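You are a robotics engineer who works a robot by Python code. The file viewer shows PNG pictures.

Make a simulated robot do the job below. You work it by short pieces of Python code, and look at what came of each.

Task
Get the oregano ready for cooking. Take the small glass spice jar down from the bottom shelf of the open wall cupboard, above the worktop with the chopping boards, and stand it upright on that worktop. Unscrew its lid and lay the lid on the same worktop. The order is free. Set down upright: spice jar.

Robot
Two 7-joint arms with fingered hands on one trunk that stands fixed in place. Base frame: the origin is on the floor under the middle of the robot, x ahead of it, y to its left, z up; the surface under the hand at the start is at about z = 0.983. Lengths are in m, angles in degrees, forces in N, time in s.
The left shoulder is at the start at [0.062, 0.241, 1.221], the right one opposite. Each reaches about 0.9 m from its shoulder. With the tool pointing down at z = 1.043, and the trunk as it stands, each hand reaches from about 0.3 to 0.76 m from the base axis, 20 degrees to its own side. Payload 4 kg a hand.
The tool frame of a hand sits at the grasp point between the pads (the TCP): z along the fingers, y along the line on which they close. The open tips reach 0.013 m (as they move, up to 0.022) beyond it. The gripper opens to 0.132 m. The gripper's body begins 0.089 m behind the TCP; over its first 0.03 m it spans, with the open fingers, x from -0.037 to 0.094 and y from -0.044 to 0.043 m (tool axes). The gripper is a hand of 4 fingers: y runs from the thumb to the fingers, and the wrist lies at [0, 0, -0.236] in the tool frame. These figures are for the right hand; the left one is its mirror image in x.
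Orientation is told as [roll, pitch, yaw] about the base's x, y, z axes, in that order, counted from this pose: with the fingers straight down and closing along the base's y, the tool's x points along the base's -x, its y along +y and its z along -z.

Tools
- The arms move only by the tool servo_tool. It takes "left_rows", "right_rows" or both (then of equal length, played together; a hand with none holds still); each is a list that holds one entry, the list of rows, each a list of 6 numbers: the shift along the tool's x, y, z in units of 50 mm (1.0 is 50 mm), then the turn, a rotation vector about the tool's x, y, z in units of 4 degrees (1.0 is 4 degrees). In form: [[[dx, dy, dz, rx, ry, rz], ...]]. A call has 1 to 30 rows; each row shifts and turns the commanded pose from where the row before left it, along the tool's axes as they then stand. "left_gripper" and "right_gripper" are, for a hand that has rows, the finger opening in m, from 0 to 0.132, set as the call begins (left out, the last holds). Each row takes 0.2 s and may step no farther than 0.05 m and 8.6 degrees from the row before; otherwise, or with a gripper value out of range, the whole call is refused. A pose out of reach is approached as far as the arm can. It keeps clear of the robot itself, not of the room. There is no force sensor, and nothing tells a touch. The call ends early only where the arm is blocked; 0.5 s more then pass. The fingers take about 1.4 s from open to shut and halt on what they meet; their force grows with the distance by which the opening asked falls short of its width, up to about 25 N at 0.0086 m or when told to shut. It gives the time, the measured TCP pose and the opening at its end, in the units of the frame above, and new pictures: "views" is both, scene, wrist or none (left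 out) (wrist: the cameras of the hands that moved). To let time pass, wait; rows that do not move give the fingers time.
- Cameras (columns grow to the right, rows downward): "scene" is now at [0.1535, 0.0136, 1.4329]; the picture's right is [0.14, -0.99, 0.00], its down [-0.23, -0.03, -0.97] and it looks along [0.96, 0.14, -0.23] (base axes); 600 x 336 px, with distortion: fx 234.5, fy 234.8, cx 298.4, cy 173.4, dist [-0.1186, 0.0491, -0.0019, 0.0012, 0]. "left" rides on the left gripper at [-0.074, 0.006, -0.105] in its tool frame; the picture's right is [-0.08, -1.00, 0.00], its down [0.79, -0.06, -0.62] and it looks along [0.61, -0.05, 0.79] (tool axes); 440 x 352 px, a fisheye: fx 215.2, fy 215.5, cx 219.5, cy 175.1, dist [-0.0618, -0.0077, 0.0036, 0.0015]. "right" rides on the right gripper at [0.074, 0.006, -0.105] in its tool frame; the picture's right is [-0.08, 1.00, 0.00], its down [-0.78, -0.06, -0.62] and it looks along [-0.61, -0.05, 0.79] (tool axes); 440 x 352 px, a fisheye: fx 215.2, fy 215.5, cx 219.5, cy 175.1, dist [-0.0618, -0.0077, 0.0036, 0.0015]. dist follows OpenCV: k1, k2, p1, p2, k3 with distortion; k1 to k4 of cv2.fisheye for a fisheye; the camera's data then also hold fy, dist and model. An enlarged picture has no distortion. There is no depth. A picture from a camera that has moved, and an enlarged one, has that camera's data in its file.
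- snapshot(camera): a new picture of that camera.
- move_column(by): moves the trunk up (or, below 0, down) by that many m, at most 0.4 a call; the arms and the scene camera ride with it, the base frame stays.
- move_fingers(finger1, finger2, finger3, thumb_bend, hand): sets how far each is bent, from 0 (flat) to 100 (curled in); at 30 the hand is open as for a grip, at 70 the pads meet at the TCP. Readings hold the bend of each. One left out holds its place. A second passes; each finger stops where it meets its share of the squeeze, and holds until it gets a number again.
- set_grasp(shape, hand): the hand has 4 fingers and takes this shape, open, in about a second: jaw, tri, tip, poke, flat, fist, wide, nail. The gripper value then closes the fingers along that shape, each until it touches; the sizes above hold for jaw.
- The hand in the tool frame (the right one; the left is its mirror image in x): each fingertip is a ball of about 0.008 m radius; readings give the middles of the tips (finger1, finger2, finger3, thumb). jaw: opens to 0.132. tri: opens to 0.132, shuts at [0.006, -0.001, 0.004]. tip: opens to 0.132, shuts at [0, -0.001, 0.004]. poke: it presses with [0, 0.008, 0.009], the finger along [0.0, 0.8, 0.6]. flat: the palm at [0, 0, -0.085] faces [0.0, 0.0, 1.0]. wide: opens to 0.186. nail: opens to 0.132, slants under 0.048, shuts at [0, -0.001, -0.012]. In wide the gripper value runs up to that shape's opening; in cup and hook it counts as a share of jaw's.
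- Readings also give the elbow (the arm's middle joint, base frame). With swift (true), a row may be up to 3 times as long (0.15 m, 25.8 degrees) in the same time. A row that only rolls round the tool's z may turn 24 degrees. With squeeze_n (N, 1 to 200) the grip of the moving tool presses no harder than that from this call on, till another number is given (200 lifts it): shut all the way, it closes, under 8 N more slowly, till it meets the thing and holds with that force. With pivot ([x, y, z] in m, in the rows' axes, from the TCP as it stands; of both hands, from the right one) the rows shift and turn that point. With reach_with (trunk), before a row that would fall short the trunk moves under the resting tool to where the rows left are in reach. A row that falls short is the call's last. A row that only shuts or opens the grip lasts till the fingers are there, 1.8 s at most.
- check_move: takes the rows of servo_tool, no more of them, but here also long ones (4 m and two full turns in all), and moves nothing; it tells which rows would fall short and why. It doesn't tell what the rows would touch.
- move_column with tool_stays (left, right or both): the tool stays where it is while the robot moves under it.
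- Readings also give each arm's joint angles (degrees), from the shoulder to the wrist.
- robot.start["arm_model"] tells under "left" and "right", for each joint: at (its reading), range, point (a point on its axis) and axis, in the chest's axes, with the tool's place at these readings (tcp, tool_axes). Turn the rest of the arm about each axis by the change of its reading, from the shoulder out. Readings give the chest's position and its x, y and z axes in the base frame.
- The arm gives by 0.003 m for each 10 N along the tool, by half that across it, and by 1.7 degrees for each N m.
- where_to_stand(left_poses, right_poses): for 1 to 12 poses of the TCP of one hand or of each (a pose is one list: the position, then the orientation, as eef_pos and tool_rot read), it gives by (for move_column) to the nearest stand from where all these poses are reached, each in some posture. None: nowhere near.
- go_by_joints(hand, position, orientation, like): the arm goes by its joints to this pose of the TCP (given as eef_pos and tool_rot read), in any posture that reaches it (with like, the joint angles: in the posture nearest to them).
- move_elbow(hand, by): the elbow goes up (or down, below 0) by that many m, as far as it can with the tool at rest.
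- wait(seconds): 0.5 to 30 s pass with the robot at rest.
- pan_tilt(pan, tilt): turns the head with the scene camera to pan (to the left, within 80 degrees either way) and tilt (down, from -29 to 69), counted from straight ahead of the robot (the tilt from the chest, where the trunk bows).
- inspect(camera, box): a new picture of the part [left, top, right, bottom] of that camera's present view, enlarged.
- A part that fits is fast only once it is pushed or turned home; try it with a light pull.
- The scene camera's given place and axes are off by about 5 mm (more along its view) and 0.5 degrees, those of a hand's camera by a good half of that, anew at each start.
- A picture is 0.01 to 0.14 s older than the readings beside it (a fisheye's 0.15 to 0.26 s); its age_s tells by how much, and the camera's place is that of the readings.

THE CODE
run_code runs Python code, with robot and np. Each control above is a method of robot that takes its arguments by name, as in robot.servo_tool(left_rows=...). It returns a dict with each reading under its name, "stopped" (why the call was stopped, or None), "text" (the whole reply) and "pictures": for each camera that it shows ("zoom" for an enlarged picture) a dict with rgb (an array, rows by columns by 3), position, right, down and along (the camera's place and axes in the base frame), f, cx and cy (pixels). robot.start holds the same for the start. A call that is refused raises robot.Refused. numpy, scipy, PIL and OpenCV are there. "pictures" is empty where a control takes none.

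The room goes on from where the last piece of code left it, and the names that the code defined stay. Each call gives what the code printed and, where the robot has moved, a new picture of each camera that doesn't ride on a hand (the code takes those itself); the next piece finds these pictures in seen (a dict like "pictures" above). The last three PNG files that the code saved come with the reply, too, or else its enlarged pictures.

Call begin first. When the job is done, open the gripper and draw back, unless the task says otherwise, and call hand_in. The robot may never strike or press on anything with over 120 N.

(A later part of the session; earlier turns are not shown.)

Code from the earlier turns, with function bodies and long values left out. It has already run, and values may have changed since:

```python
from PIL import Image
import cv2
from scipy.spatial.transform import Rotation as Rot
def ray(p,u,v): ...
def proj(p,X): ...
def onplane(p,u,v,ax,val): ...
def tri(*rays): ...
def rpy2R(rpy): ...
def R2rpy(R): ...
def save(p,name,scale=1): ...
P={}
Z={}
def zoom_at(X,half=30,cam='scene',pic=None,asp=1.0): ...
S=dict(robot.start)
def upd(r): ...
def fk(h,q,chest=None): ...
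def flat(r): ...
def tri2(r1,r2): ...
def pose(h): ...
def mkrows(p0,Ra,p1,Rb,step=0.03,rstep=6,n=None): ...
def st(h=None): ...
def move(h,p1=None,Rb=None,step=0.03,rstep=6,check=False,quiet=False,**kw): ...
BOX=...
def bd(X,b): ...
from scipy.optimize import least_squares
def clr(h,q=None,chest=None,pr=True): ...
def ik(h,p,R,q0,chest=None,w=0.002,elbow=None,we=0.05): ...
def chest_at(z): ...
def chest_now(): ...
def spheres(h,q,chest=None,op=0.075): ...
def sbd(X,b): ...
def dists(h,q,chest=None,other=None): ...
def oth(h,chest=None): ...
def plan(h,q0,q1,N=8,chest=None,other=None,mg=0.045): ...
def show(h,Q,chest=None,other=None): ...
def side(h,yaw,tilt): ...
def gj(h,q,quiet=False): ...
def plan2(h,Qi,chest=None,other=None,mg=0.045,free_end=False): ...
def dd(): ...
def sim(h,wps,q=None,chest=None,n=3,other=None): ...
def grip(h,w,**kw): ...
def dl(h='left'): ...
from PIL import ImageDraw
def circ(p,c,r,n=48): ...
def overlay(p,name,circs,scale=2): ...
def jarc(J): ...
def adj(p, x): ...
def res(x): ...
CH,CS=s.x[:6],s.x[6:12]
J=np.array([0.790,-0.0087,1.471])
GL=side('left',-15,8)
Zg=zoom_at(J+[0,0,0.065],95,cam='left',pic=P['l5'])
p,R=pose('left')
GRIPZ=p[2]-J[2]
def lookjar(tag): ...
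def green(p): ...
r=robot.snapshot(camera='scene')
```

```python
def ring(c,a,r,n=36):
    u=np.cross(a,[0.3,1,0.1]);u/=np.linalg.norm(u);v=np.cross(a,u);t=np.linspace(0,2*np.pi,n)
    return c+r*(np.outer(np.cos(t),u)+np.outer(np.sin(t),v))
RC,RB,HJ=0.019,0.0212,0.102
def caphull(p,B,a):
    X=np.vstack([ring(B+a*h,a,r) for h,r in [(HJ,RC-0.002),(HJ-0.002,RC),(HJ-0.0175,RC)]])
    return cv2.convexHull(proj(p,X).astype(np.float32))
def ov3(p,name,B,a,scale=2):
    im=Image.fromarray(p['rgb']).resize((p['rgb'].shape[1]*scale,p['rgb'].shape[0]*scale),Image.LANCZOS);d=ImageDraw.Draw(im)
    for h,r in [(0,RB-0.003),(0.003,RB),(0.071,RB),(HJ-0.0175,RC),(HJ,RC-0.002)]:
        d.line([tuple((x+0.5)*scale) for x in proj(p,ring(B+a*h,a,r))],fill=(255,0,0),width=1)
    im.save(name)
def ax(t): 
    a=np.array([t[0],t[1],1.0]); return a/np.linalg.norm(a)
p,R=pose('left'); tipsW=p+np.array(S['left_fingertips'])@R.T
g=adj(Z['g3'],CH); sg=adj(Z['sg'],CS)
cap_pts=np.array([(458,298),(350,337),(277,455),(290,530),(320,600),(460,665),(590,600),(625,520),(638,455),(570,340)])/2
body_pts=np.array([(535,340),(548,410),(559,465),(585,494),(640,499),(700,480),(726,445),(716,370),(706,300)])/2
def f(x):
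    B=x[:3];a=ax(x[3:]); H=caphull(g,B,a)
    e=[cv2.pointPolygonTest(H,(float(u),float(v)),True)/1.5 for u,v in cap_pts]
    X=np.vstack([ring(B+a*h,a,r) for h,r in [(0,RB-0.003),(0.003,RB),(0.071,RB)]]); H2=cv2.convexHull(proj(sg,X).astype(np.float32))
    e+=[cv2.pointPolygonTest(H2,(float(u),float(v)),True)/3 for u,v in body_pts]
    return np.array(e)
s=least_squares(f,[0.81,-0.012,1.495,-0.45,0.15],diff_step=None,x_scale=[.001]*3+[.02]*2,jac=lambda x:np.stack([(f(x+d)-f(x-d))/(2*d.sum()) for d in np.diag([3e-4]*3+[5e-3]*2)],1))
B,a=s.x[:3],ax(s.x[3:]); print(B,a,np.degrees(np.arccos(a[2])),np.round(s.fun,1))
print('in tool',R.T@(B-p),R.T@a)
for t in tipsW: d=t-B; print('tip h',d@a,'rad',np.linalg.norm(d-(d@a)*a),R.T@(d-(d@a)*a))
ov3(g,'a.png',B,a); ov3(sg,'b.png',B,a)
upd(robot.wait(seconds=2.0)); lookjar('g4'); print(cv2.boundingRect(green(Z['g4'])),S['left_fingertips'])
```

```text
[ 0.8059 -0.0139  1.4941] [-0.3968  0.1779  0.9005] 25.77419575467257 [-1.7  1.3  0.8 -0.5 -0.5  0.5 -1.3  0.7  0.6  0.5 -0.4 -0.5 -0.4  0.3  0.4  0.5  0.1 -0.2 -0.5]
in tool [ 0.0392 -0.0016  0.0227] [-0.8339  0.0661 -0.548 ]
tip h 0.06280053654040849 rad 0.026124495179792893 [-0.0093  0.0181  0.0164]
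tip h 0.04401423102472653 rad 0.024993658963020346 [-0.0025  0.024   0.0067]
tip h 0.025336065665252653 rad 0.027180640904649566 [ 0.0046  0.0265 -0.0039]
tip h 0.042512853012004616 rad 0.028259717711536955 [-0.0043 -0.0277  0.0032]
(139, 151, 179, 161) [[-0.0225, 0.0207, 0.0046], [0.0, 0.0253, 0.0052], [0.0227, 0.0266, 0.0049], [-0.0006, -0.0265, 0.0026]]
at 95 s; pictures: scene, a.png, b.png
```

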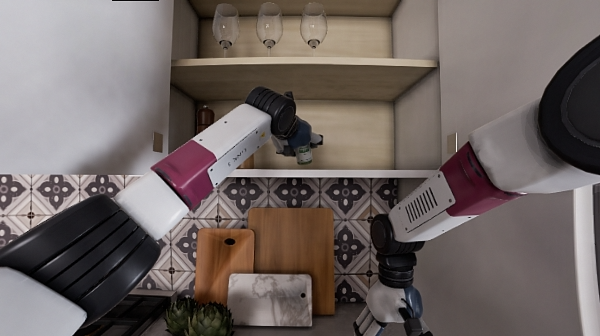

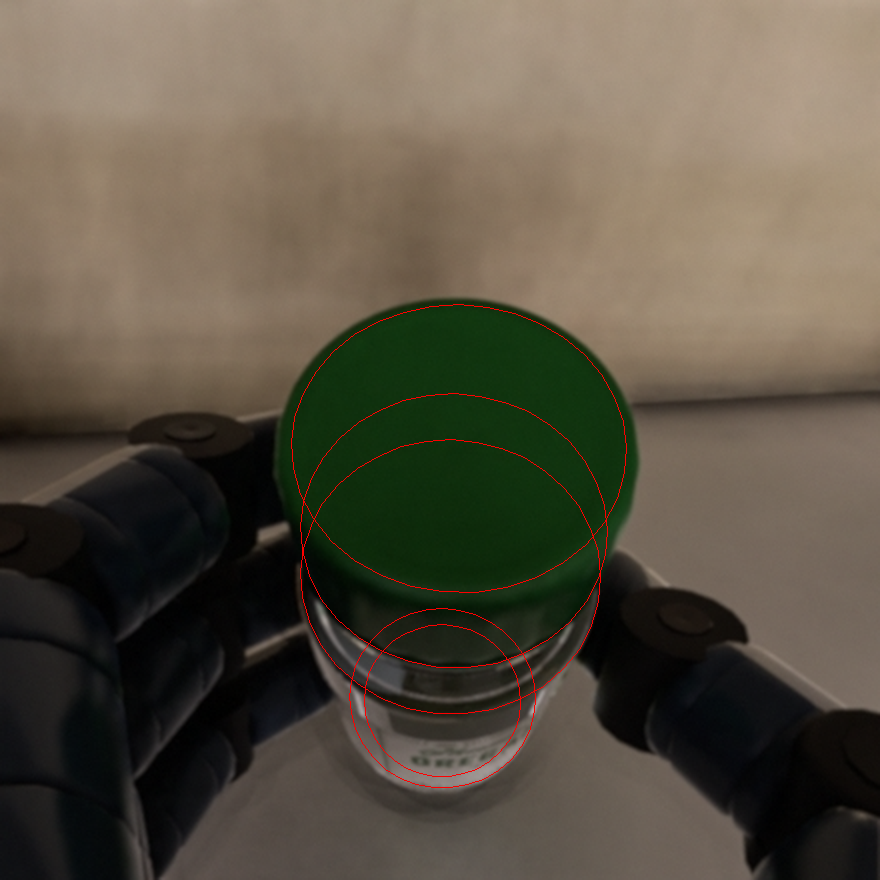

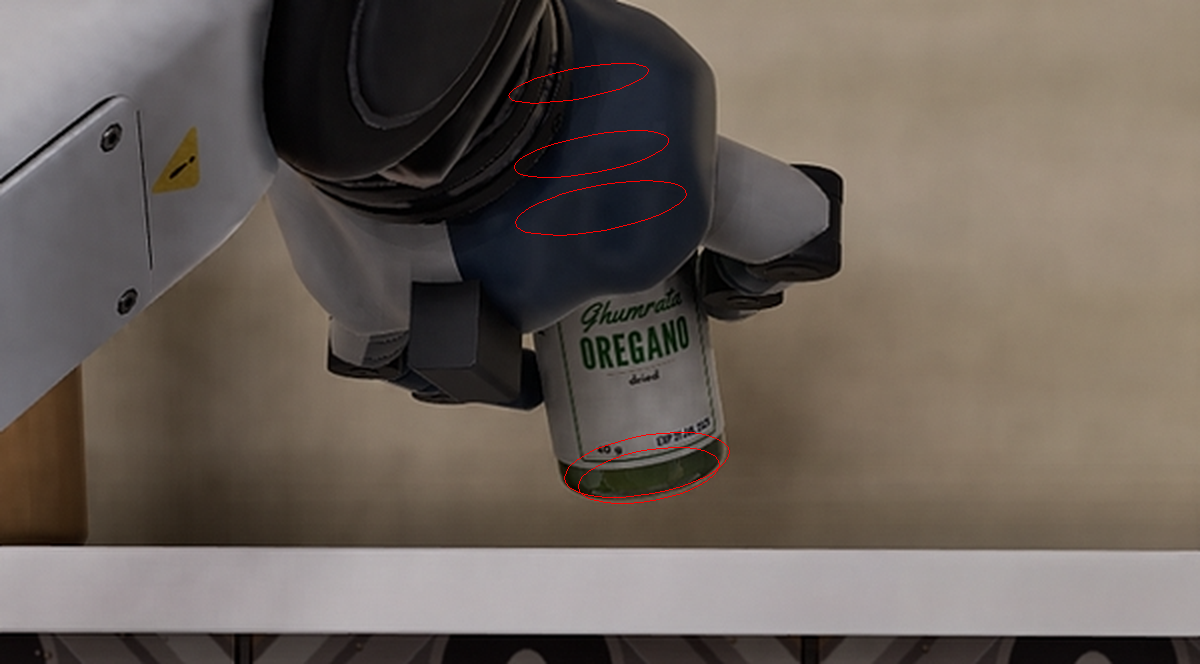

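```python
p,R=pose('left'); Bt,At=R.T@(B-p),R.T@a
BOXJ=None
_,Rl=pose('left'); uv=None
def lookjar(tag):
    Z[tag]=zoom_at(J+[0,0,0.065],95,cam='left',pic=P['l5']); bb=cv2.boundingRect(green(Z[tag])); print('   cap box',bb,S['left_opening']); return bb
ok=True
for i,pp in enumerate(([0.75,0.0,1.54],[0.70,0.005,1.54],[0.655,0.005,1.54],[0.615,0.005,1.535])):
    move('left',pp,GL,step=0.015,quiet=True); dl()
    if S['stopped']: break
    if clr('left')<0.04: upd(robot.move_elbow(hand='left',by=-0.04)); dl()
    bb=lookjar('t')
    if abs(bb[0]-139)+abs(bb[1]-151)>25: break
save(Z['t'],'a.png',1.5)
```

```text
left [0.7498, 0.0004, 1.5403] el [0.3766, 0.2527, 1.3638] q [113.9, 5.9, 123.5, 58.2, 40.8, 63.6, -53.7] d [0.015 0.142 0.199] 
  clr left [(0.015, 'elbow', 'Ldoor'), (0.026, 'fore0', 'Ldoor'), (0.04, 'upper', 'Ldoor')]
   left [0.7482, -0.0, 1.5422] el [0.3897, 0.2087, 1.3265] q [106.7, -2.1, 145.2, 57.5, 24.6, 70.1, -65.1] d [0.033 0.139 0.198] 
   cap box (141, 154, 180, 161) 0.0357
   left [0.7031, 0.0036, 1.5369] el [0.3893, 0.2504, 1.3281] q [106.5, 4.9, 137.5, 72.1, 30.3, 77.3, -56.0] d [0.036 0.151 0.18 ] 
  clr left [(0.047, 'fore0', 'Ldoor'), (0.049, 'elbow', 'Ldoor'), (0.06, 'fore', 'Ldoor')]
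   cap box (141, 154, 180, 162) 0.0357
   left [0.6574, 0.007, 1.5391] el [0.3797, 0.2831, 1.3441] q [107.6, 10.8, 131.8, 83.9, 35.0, 82.3, -47.5] d [0.016 0.16  0.161] 
  clr left [(0.016, 'fore0', 'Ldoor'), (0.023, 'elbow', 'Ldoor'), (0.033, 'fore', 'Ldoor')]
   left [0.6531, 0.0059, 1.5387] el [0.3954, 0.238, 1.3042] q [100.2, 2.1, 146.4, 83.8, 23.2, 88.1, -58.4] d [0.04  0.156 0.161] 
   cap box (139, 155, 181, 163) 0.0357
   left [0.6186, 0.0046, 1.5378] el [0.39, 0.2777, 1.3298] q [104.6, 9.4, 136.9, 91.5, 31.8, 90.0, -47.7] d [0.027 0.162 0.143] 
  clr left [(0.027, 'fore0', 'Ldoor'), (0.037, 'elbow', 'Ldoor'), (0.041, 'fore', 'Ldoor')]
   left [0.6166, 0.0057, 1.539] el [0.3966, 0.2404, 1.3041] q [101.0, 3.0, 146.0, 90.5, 24.2, 94.0, -55.3] d [0.051 0.157 0.145] 
   cap box (138, 152, 182, 162) 0.0361
at 104 s; pictures: scene, a.png
```

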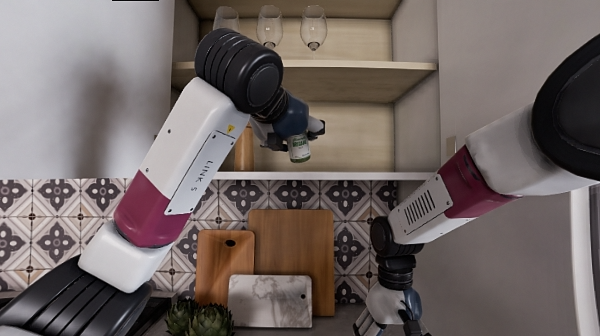

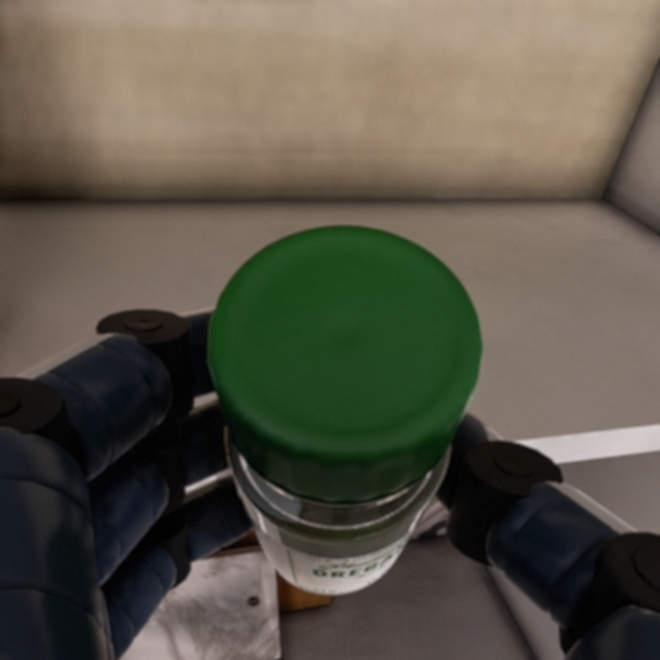

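```python
for pp,Rr in (([0.605,0.01,1.48],GL),([0.60,0.02,1.42],GL),([0.60,0.035,1.35],GL),([0.60,0.05,1.28],side('left',-22,14)),([0.59,0.06,1.21],side('left',-30,22))):
    move('left',pp,Rr,step=0.018,rstep=3,quiet=True); d=dl()
    if S['stopped']: break
    c=clr('left')
    bb=lookjar('t')
    if abs(bb[0]-139)+abs(bb[1]-151)>25 or c<0.025: break
upd(robot.pan_tilt(pan=0,tilt=35))
```

```text
left [0.6064, 0.0087, 1.4804] el [0.3911, 0.3056, 1.3009] q [101.0, 14.5, 132.0, 102.4, 32.0, 91.0, -40.2] d [0.024 0.151 0.1  ] 
  clr left [(0.037, 'fore0', 'Ldoor'), (0.047, 'fore', 'Ldoor'), (0.066, 'elbow', 'Ldoor')]
   cap box (135, 158, 184, 164) 0.0357
   left [0.5999, 0.0186, 1.4183] el [0.3812, 0.3492, 1.282] q [98.8, 22.6, 123.4, 112.7, 32.3, 88.0, -30.5] d [0.034 0.141 0.07 ] 
  clr left [(0.044, 'fore0', 'Ldoor'), (0.052, 'fore', 'Ldoor'), (0.08, 'elbow', 'Ldoor')]
   cap box (138, 159, 181, 164) 0.0357
   left [0.5981, 0.0361, 1.349] el [0.3726, 0.3805, 1.243] q [91.7, 28.4, 120.2, 121.6, 27.3, 86.4, -26.6] d [0.085 0.148 0.071] 
  clr left [(0.092, 'fore', 'Ldoor'), (0.093, 'fore0', 'Ldoor'), (0.127, 'elbow', 'Ldoor')]
   cap box (138, 159, 182, 166) 0.0357
   left [0.6001, 0.0488, 1.2821] el [0.3481, 0.424, 1.2007] q [83.8, 36.0, 120.3, 124.9, 32.1, 75.7, -30.1] d [0.094 0.176 0.096] 
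  clr left [(0.094, 'elbow', 'hob'), (0.112, 'fore0', 'hob'), (0.113, 'fore', 'Ldoor')]
   cap box (136, 161, 183, 166) 0.0357
   left [0.5899, 0.0604, 1.2085] el [0.3283, 0.4566, 1.1778] q [78.4, 42.9, 119.5, 126.2, 41.3, 66.7, -37.8] d [0.072 0.192 0.072] 
  clr left [(0.072, 'elbow', 'hob'), (0.09, 'fore0', 'hob'), (0.097, 'upper', 'hob')]
   cap box (137, 161, 180, 167) 0.0357
at 113 s; pictures: scene, 147_zoom.png, 149_zoom.png, 151_zoom.png
```

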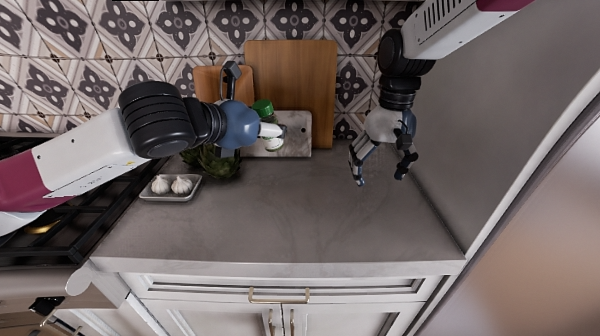

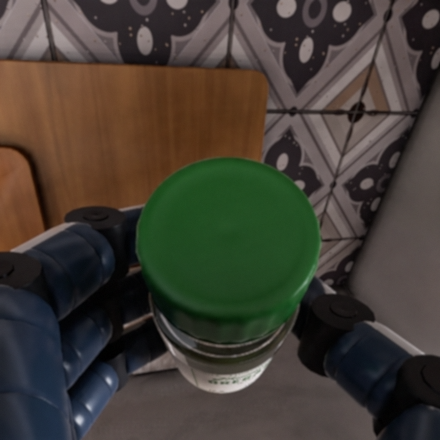

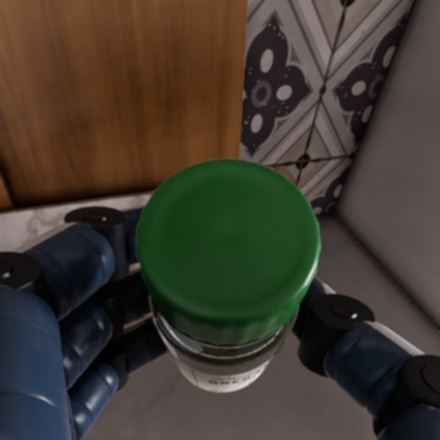

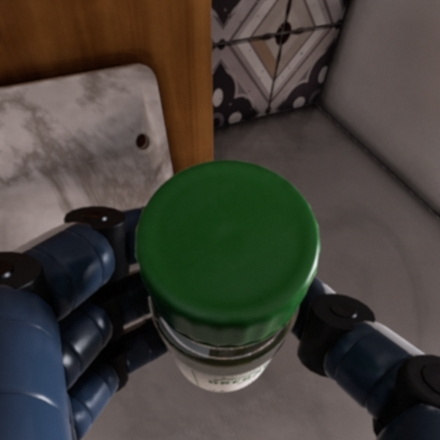

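```python
def upright(At,yaw):
    R=side('left',yaw,34); a=R@At
    v=np.cross(a,[0,0,1]); return Rot.from_rotvec(v/np.linalg.norm(v)*np.arcsin(np.linalg.norm(v))).as_matrix()@R
At2=Rot.from_rotvec([0,-np.radians(2),0]).as_matrix()@At; print(At,At2)
GU=upright(At2,-40); print(R2rpy(GU))
upd(robot.move_elbow(hand='left',by=0.05)); dl()
for pp in ([0.565,0.045,1.14],[0.545,0.03,1.08]):
    move('left',pp,GU,step=0.018,rstep=3,quiet=True); d=dl(); c=clr('left')
    if S['stopped'] or c<0.025: break
upd(robot.wait(seconds=0.5)); st('left')
lookjar('t'); save(Z['t'],'a.png',2)
r=robot.snapshot(camera='left'); P['l7']=r['pictures']['left']; save(P['l7'],'c.png',2)
r=robot.snapshot(camera='scene'); P['s7']=r['pictures']['scene']; Z['s7']=zoom_at(pose('left')[0],40,pic=P['s7'],asp=1.6); save(Z['s7'],'b.png',2)
```

```text
[-0.8339  0.0661 -0.548 ] [-0.8142  0.0661 -0.5768]
[  6.5426 -54.5107 -45.3784]
   left [0.5896, 0.0605, 1.2087] el [0.3174, 0.4694, 1.225] q [88.4, 46.2, 107.0, 126.2, 41.2, 60.7, -30.4] d [0.092 0.192 0.072] 
   left [0.565, 0.0443, 1.1403] el [0.3218, 0.4665, 1.2308] q [90.6, 45.6, 100.2, 124.4, 54.5, 58.3, -44.2] d [0.052 0.196 0.043] 
  clr left [(0.121, 'elbow', 'hob'), (0.121, 'hand', 'veg'), (0.137, 'fore', 'Ldoor')]
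   left [0.5474, 0.0309, 1.0789] el [0.3254, 0.4565, 1.1939] q [83.9, 44.1, 96.8, 127.8, 42.2, 58.5, -37.7] d [0.049 0.171 0.048] 
  clr left [(0.087, 'elbow', 'hob'), (0.104, 'fore0', 'hob'), (0.112, 'hand', 'top')]
left pos [0.5472, 0.031, 1.0792] rot [7.0, -54.6, -45.8] open 0.0357 elbow [0.3254, 0.4565, 1.1939] q [84.0, 44.1, 96.8, 127.8, 42.3, 58.5, -37.8]
   cap box (136, 163, 179, 168) 0.0357
at 117 s; pictures: scene, a.png, c.png, b.png
```

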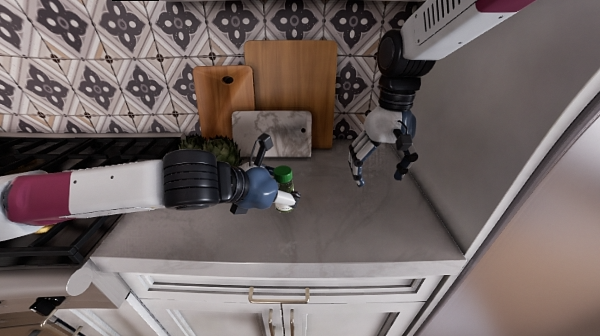

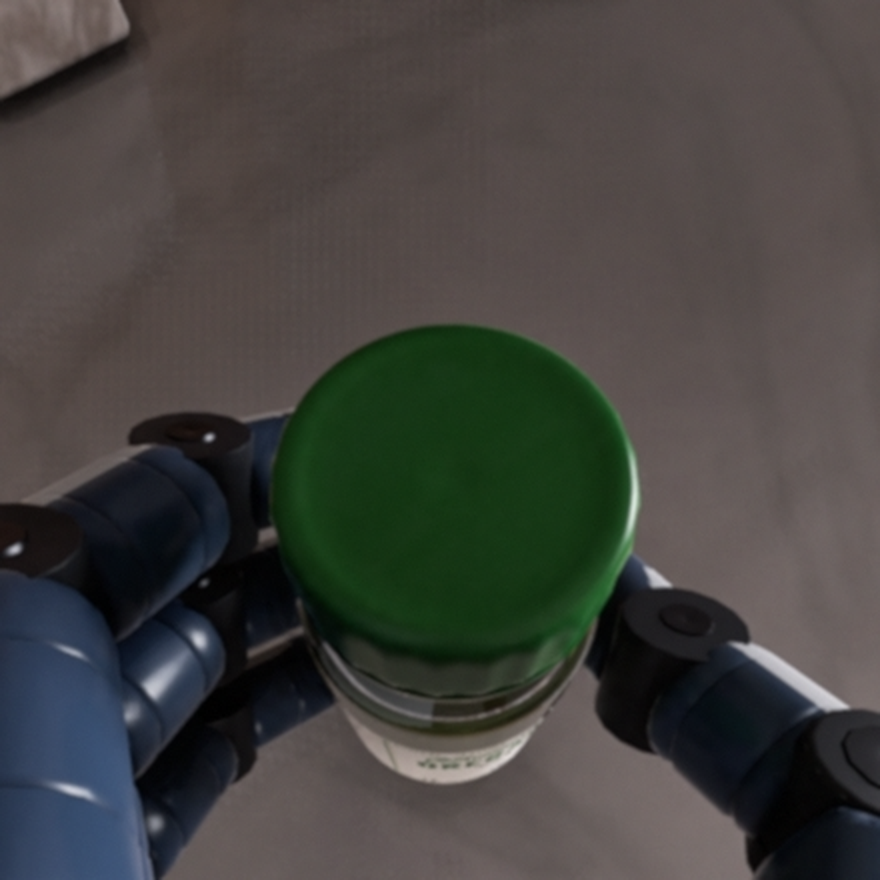

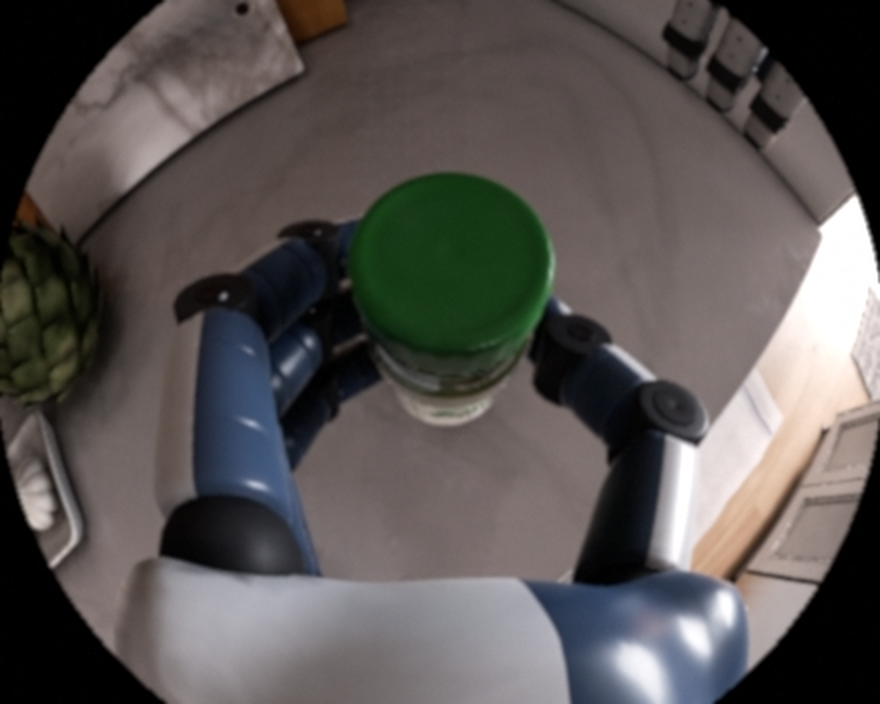

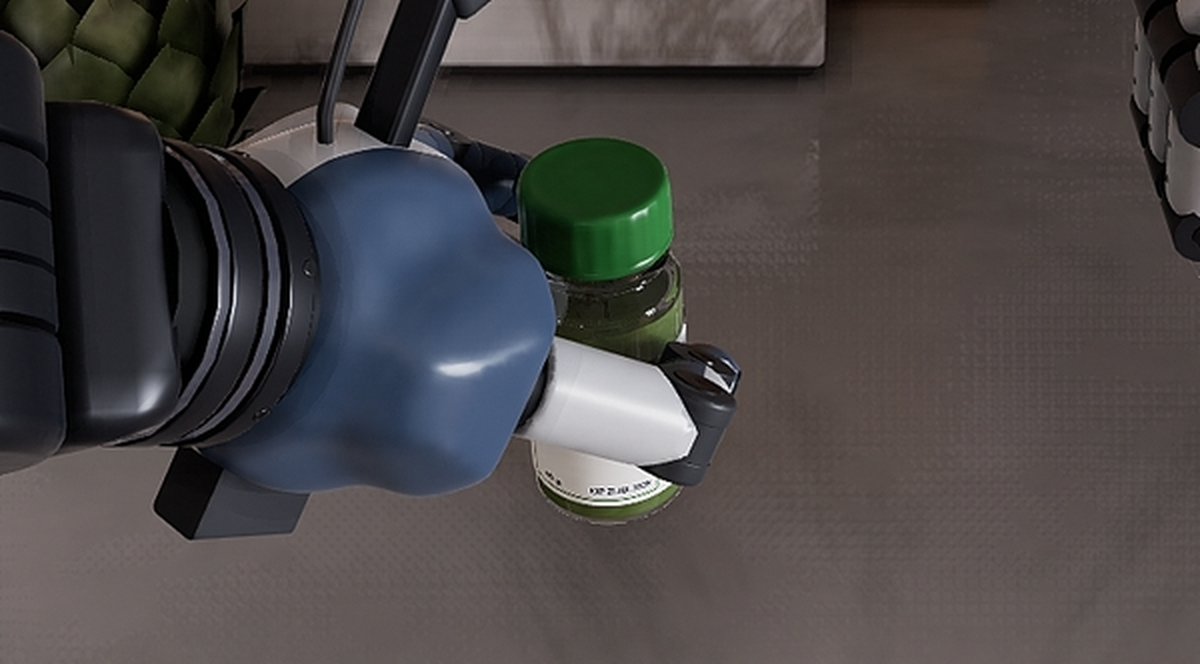

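```python
p,R=pose('left')
g=adj(Z['t'],CH); sg=adj(Z['s7'],CS)
def fitjar(views,x0,free=None):
    def f(x):
        B=x[:3];a=ax(x[3:5]); e=[]
        for pic,kind,pts,sig in views:
            if kind=='cap': H=caphull(pic,B,a)
            else:
                X=np.vstack([ring(B+a*h,a,r) for h,r in [(0,RB-0.003),(0.003,RB),(0.071,RB)]]); H=cv2.convexHull(proj(pic,X).astype(np.float32))
            e+=[cv2.pointPolygonTest(H,(float(u),float(v)),True)/sig for u,v in pts]
        return np.array(e)
    s=least_squares(f,x0,x_scale=[.001]*3+[.02]*2,jac=lambda x:np.stack([(f(x+d)-f(x-d))/(2*d.sum()) for d in np.diag([3e-4]*3+[5e-3]*2)],1))
    B,a=s.x[:3],ax(s.x[3:]); print('B',B,'a',a,'tilt',np.degrees(np.arccos(a[2])),np.round(s.fun,1)); return B,a
h=lambda L:np.array(L)/2
B,a=fitjar([(g,'cap',h([(455,324),(340,363),(272,495),(290,580),(330,650),(450,697),(570,648),(620,580),(640,490),(575,365)]),1.5),
 (g,'body',h([(345,712),(390,768),(440,784),(495,770),(535,725)]),1.5),
 (sg,'cap',h([(600,138),(545,153),(518,190),(521,235),(590,281),(650,267),(674,230),(670,180),(650,151)]),2),
 (sg,'body',h([(532,460),(542,495),(575,519),(610,525),(650,516),(678,493),(685,300)]),2)],np.r_[p[:2],p[2]-0.044,0,0])
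Bt,At=R.T@(B-p),R.T@a; print(Bt,At)
ov3(g,'a.png',B,a); ov3(sg,'b.png',B,a)
l7=adj(P['l7'],CH)
print('marble corner',tri(ray(l7,303/2,70/2),ray(sg,824/2,66/2)))
print('worktop corner',tri(ray(l7,820/2,226/2),ray(adj(P['b'],CS),925/2,420/2)))
```

```text
B [0.5445 0.0347 1.0354] a [-0.0281  0.01    0.9996] tilt 1.7063527066113116 [ 1.1  2.5  3.   0.7 -0.2  1.3  0.5  0.3  1.7  1.1  0.9  0.8  0.2 -1.  -0.4 -3.1 -2.9 -1.4 -1.   2.5  2.2  0.2 -0.1 -2.5 -1.3 -0.2  0.8  0.9  1.1  1.3  0. ]
[ 0.0383 -0.002   0.0216] [-0.7993  0.0601 -0.5979]
marble corner (array([ 0.8246, -0.0355,  1.0032]), [0.0014157536678615697, 0.0014157536678617282])
worktop corner (array([ 0.4347, -0.3526,  0.9873]), [0.0017466793357011389, 0.0017466793357013273])
at 117 s; pictures: a.png, b.png
```

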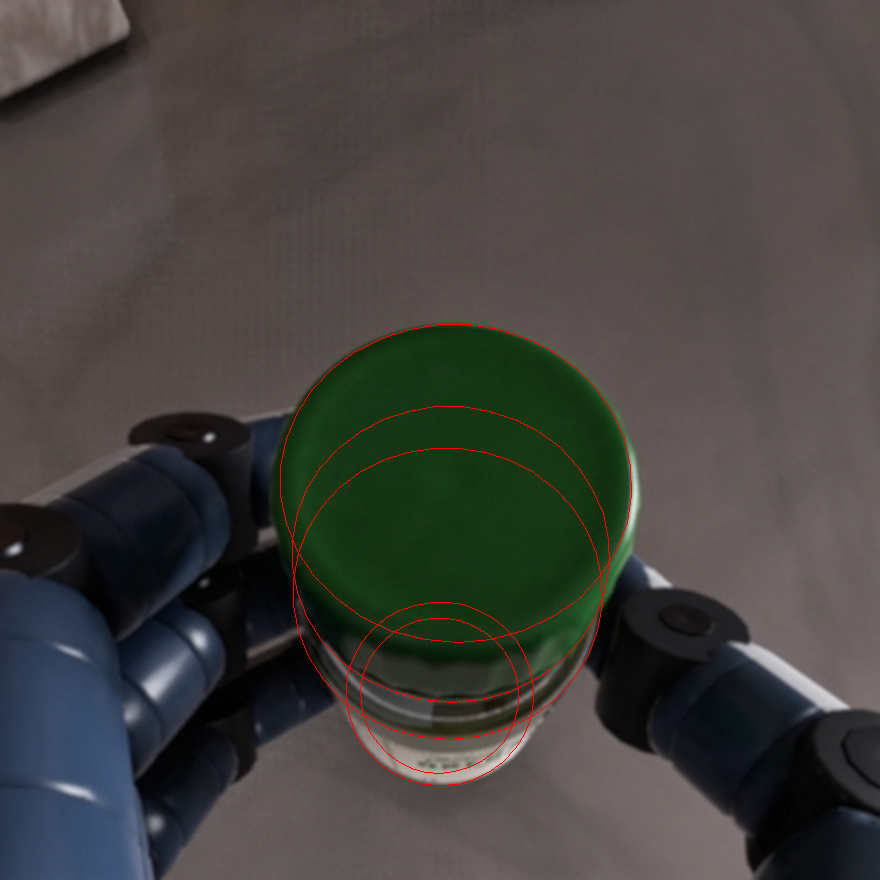

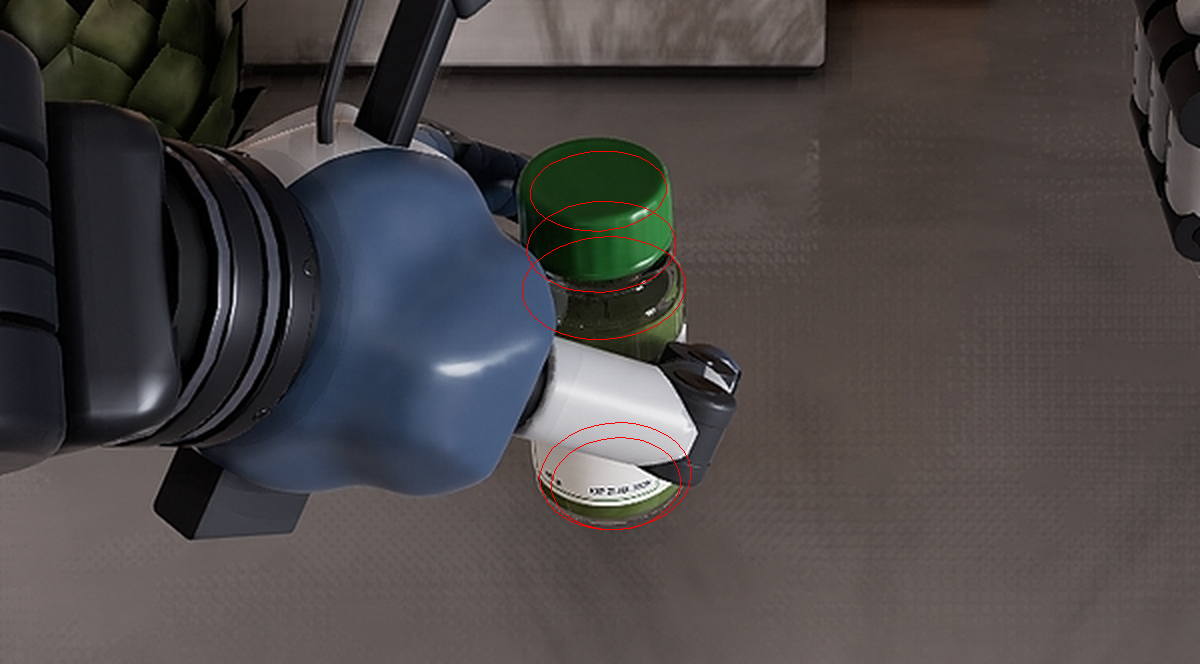

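```python
GU=upright(0.5*(At+At2)/np.linalg.norm(0.5*(At+At2)),-40)
move('left',[0.545,0.03,1.048],GU,step=0.01,quiet=True); dl()
def rel(h,d,n=1,**kw):
    _,R=pose(h); v=R.T@np.array(d,float)/n/0.05
    return upd(robot.servo_tool(**{h+'_rows':[[[float(x) for x in v]+[0,0,0]]*n]},**kw))
def cent(p):
    M=cv2.moments(green(p)); return np.array([M['m10']/M['m00'],M['m01']/M['m00'],M['m00']**.5])
boxS=[262,160,322,230]
def obs():
    upd(robot.wait(seconds=0.5))
    Z['t']=zoom_at(J+[0,0,0.065],95,cam='left',pic=P['l5']); Z['ts']=robot.inspect(camera='scene',box=[250,165,320,240])['pictures']['zoom']
    c=cent(Z['ts']); print(S['left_eef_pos'],S['left_tool_rot'],'hand',np.round(cent(Z['t']),1),'scene z',np.round(onplane(adj(Z['ts'],CS),c[0],c[1],0,0.545),4),S['stopped'] or '')
obs()
for i in range(4):
    rel('left',[0,0,-0.004]); obs()
save(Z['ts'],'a.png',2)
```

```text
left [0.5446, 0.0291, 1.0479] el [0.3231, 0.4591, 1.1742] q [79.9, 43.9, 95.7, 127.4, 38.1, 57.3, -37.0] d [0.036 0.172 0.066] 
[0.5445, 0.0293, 1.0478] [5.7, -53.9, -45.0] hand [226.7 247.8 154.7] scene z [0.545  0.0361 1.0955] 
[0.5439, 0.03, 1.0454] [5.8, -53.9, -44.8] hand [226.7 248.  154.8] scene z [0.545  0.0358 1.0926] 
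[0.5435, 0.031, 1.0403] [5.8, -53.9, -44.8] hand [226.8 248.  154.7] scene z [0.545  0.0373 1.0881] 
[0.5441, 0.032, 1.0369] [5.8, -53.9, -44.9] hand [226.7 248.1 154.7] scene z [0.545  0.037  1.0838] 
[0.544, 0.0309, 1.0332] [5.8, -53.9, -44.9] hand [226.7 248.1 154.7] scene z [0.545  0.0372 1.08  ]
at 123 s; pictures: scene, a.png
```

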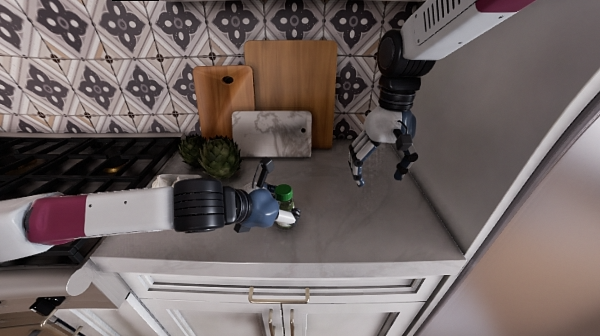

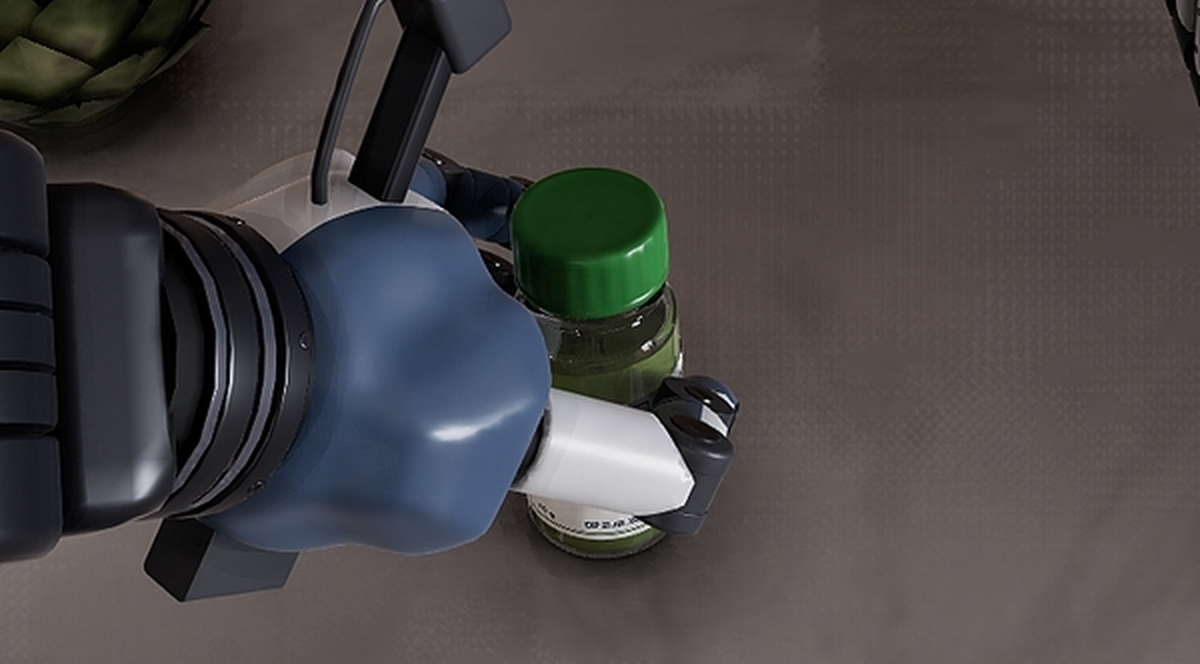

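```python
def capz():
    c=cent(Z['ts']); return onplane(adj(Z['ts'],CS),c[0],c[1],0,0.545)[2]
z0=capz(); c0=cent(Z['t'])
for i in range(6):
    rel('left',[0,0,-0.002]); obs(); z1=capz()
    if z0-z1<0.0007 or np.linalg.norm(cent(Z['t'])-c0)>2: break
    z0=z1
save(Z['ts'],'a.png',2); dl()
```

```text
[0.5442, 0.0303, 1.032] [5.9, -54.0, -45.0] hand [227.4 245.1 155. ] scene z [0.545  0.0364 1.0797] 
   left [0.5442, 0.0303, 1.032] el [0.3215, 0.4589, 1.1648] q [78.2, 44.0, 94.5, 127.0, 35.4, 56.1, -36.4] d [0.02  0.174 0.078]
at 124 s; pictures: scene, a.png
```

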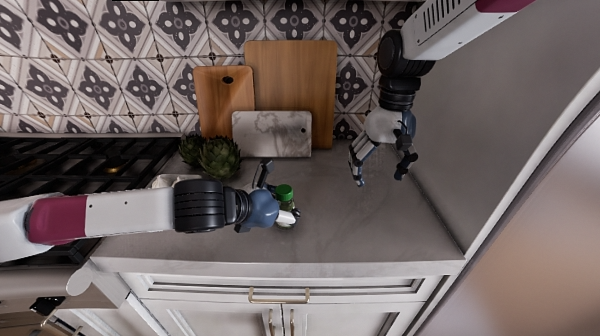

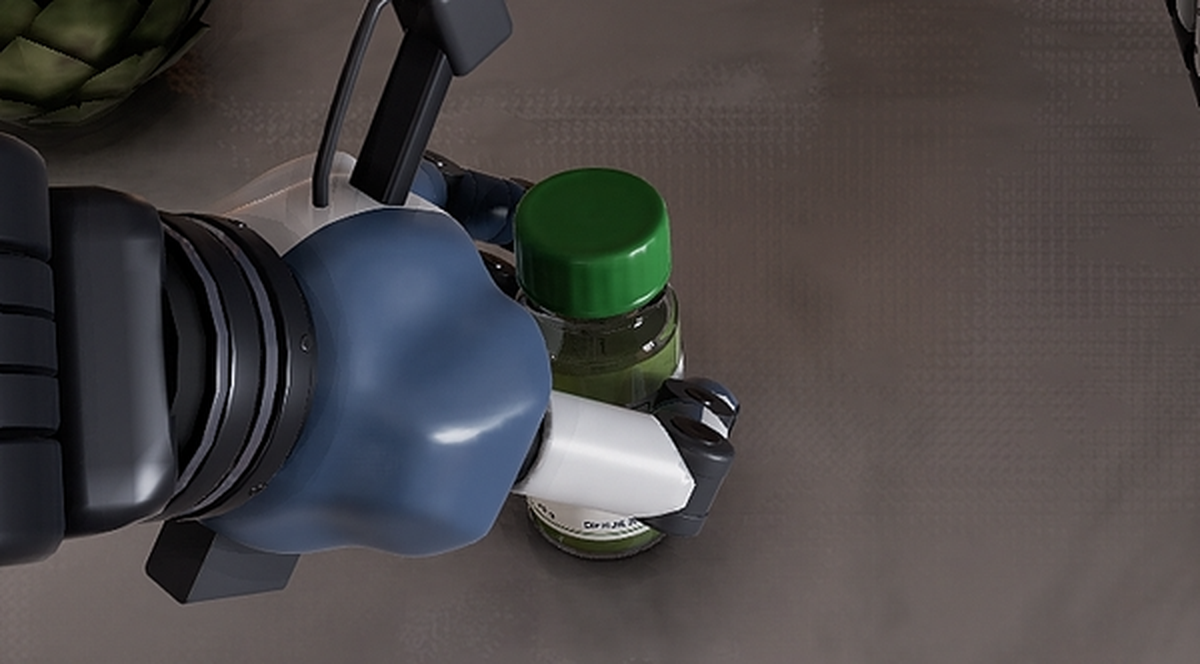

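```python
rel('left',[0,0,-0.001]); obs()
grip('left',0.0,squeeze_n=3); obs()
grip('left',0.052); obs()
grip('left',0.085); obs()
save(Z['ts'],'a.png',2); save(Z['t'],'b.png',2)
```

```text
[0.5442, 0.0301, 1.0317] [5.9, -54.0, -45.2] hand [228.3 243.4 155.1] scene z [0.545  0.0359 1.0797] 
left open 0.0349 bend [62.0, 60.0, 60.0, 59.0] tips [[-0.0224, 0.0219, 0.0041], [0.0005, 0.0252, 0.0052], [0.0225, 0.0255, 0.0042], [-0.0001, -0.0271, 0.004]]
[0.5437, 0.0296, 1.0318] [5.9, -53.9, -45.0] hand [230.2 242.6 155.2] scene z [0.545  0.0356 1.0797] 
left open 0.0513 bend [54.0, 55.0, 54.0, 55.0] tips [[-0.0224, 0.034, 0.0059], [-0.0004, 0.0334, 0.0053], [0.023, 0.0349, 0.0052], [0.0009, -0.035, 0.0046]]
[0.5447, 0.0301, 1.0302] [5.8, -53.9, -44.9] hand [230.3 239.5 155.9] scene z [0.545  0.0355 1.0798] 
left open 0.0844 bend [45.0, 44.0, 44.0, 45.0] tips [[-0.0237, 0.05, 0.0055], [-0.0005, 0.0504, 0.0051], [0.0231, 0.0498, 0.0063], [0.0004, -0.052, 0.0041]]
[0.5447, 0.0301, 1.0302] [5.8, -53.9, -44.9] hand [230.1 238.9 155.1] scene z [0.545  0.0355 1.0798]
at 129 s; pictures: scene, a.png, b.png
```

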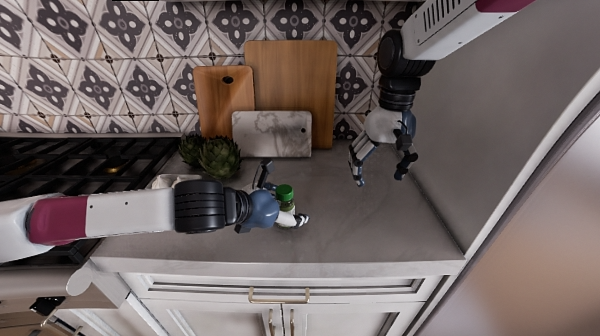

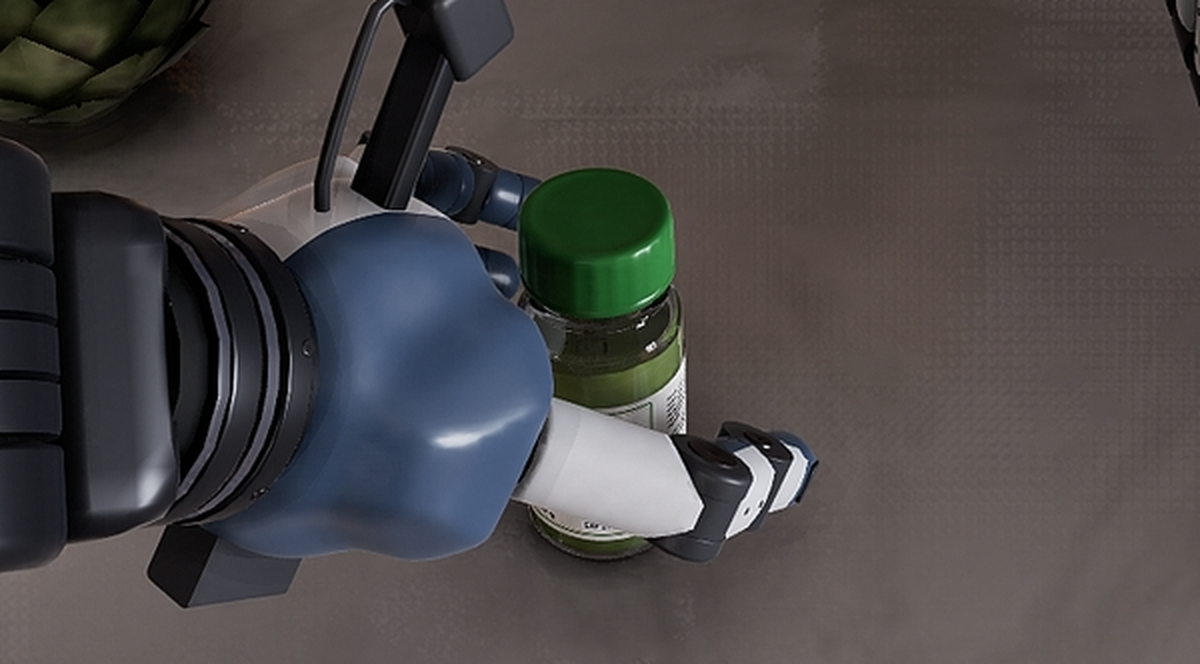

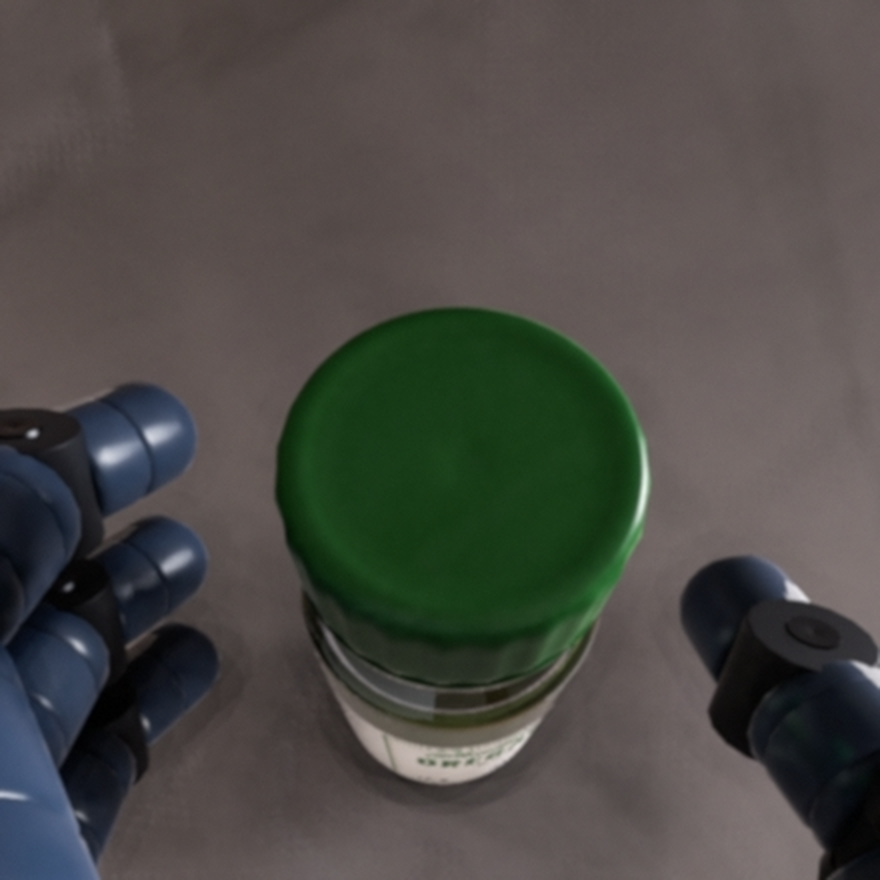

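```python
ZT=0.988
BOX['top']=([0.43,-0.36,0],[1.0,1.3,ZT])
g=adj(Z['t'],CH)
print('cap top',onplane(g,462/2,467/2,2,ZT+HJ))
p,R=pose('left')
pl=P['l5']; 
def totool(pic,pp,RR,u,v,axi,val):
    o,d=ray(pic,u,v); o=RR.T@(o-pp); d=RR.T@d; return o+d*(val-o[axi])/d[axi]
r=robot.snapshot(camera='left'); l8=adj(r['pictures']['left'],CH)
for n,(u,v),xv in [('PIP .038',(205,293),-0.034),('PIP outer',(168,310),-0.034),('DIP',(295,232),-0.033),('thumb PIP',(672,402),-0.012),('thumb outer',(710,425),-0.012),('MCP',(232,520),-0.034)]:
    print(n,totool(l8,p,R,u/2,v/2,0,xv))
GH=side('left',-27,3)
sim('left',[([0.543,0.032,1.04],GH)],other=oth('left'))
```

```text
cap top [0.54   0.0365 1.09  ]
PIP .038 [-0.034   0.0515 -0.044 ]
PIP outer [-0.034   0.0571 -0.0501]
DIP [-0.033   0.0421 -0.0131]
thumb PIP [-0.012  -0.0501 -0.0432]
thumb outer [-0.012  -0.0589 -0.0511]
MCP [-0.034   0.029  -0.0874]
[0.544 0.031 1.033] [ 68.  45.  97. 130.  14.  56. -26.] e0.000 el [0.303 0.463 1.125] d [0.016 0.151 0.073]
[0.543 0.031 1.037] [ 58.  45. 100. 131.  -8.  55. -17.] e0.000 el [0.283 0.46  1.083] d [0.014 0.134 0.066]
[0.543 0.032 1.04 ] [ 48.  42. 102. 129. -29.  55.  -8.] e0.000 el [0.262 0.449 1.043] d [0.011 0.12  0.059]
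at 129 s; pictures: none, as the robot has not moved
```

```python
JW=np.array([0.541,0.0355,ZT])
BOX['hob']=([0.34,0.45,0],[1.0,1.3,1.03])
for yaw,tilt,z in ((-36,24,1.038),(-31,13,1.04),(-27,4,1.042)):
    if S['left_elbow'][2]<1.2: upd(robot.move_elbow(hand='left',by=min(0.06,1.21-S['left_elbow'][2])))
    move('left',[0.541,0.0355,z],side('left',yaw,tilt),rstep=3,quiet=True); d=dl(); c=clr('left')
    if S['stopped']: break
upd(robot.wait(seconds=0.5)); st('left')
r=robot.snapshot(camera='left'); P['l9']=r['pictures']['left']; Z['l9']=zoom_at(JW+[0,0,0.06],105,cam='left',pic=P['l9']); ov3(adj(Z['l9'],CH),'a.png',JW,np.array([0,0,1.]))
r=robot.snapshot(camera='scene'); P['s9']=r['pictures']['scene']; Z['s9']=zoom_at(JW+[-0.06,0.06,0.03],60,pic=P['s9'],asp=1.7); save(Z['s9'],'b.png',2)
```

```text
left [0.5403, 0.0366, 1.039] el [0.3057, 0.4713, 1.1658] q [78.4, 47.5, 86.5, 131.3, 11.8, 51.2, -15.2] d [0.017 0.155 0.071] 
  clr left [(0.049, 'hand', 'top'), (0.059, 'elbow', 'hob'), (0.069, 'fore0', 'hob')]
   left [0.5396, 0.0354, 1.0398] el [0.3123, 0.4664, 1.1607] q [78.7, 45.4, 77.0, 132.0, -13.1, 57.2, 3.4] d [0.019 0.134 0.066] 
  clr left [(0.033, 'hand', 'top'), (0.053, 'elbow', 'hob'), (0.06, 'fore0', 'hob')]
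   left [0.5423, 0.0367, 1.0428] el [0.3354, 0.4418, 1.168] q [82.9, 40.0, 65.1, 130.1, -29.4, 69.3, 18.1] d [0.015 0.12  0.06 ] 
  clr left [(0.019, 'hand', 'top'), (0.059, 'elbow', 'hob'), (0.067, 'fore0', 'hob')]
left pos [0.5423, 0.0365, 1.0427] rot [-2.7, -86.2, -23.9] open 0.0843 elbow [0.3331, 0.4391, 1.1686] q [82.8, 40.0, 65.1, 130.1, -29.5, 69.3, 18.1]
at 137 s; pictures: scene, a.png, b.png
```

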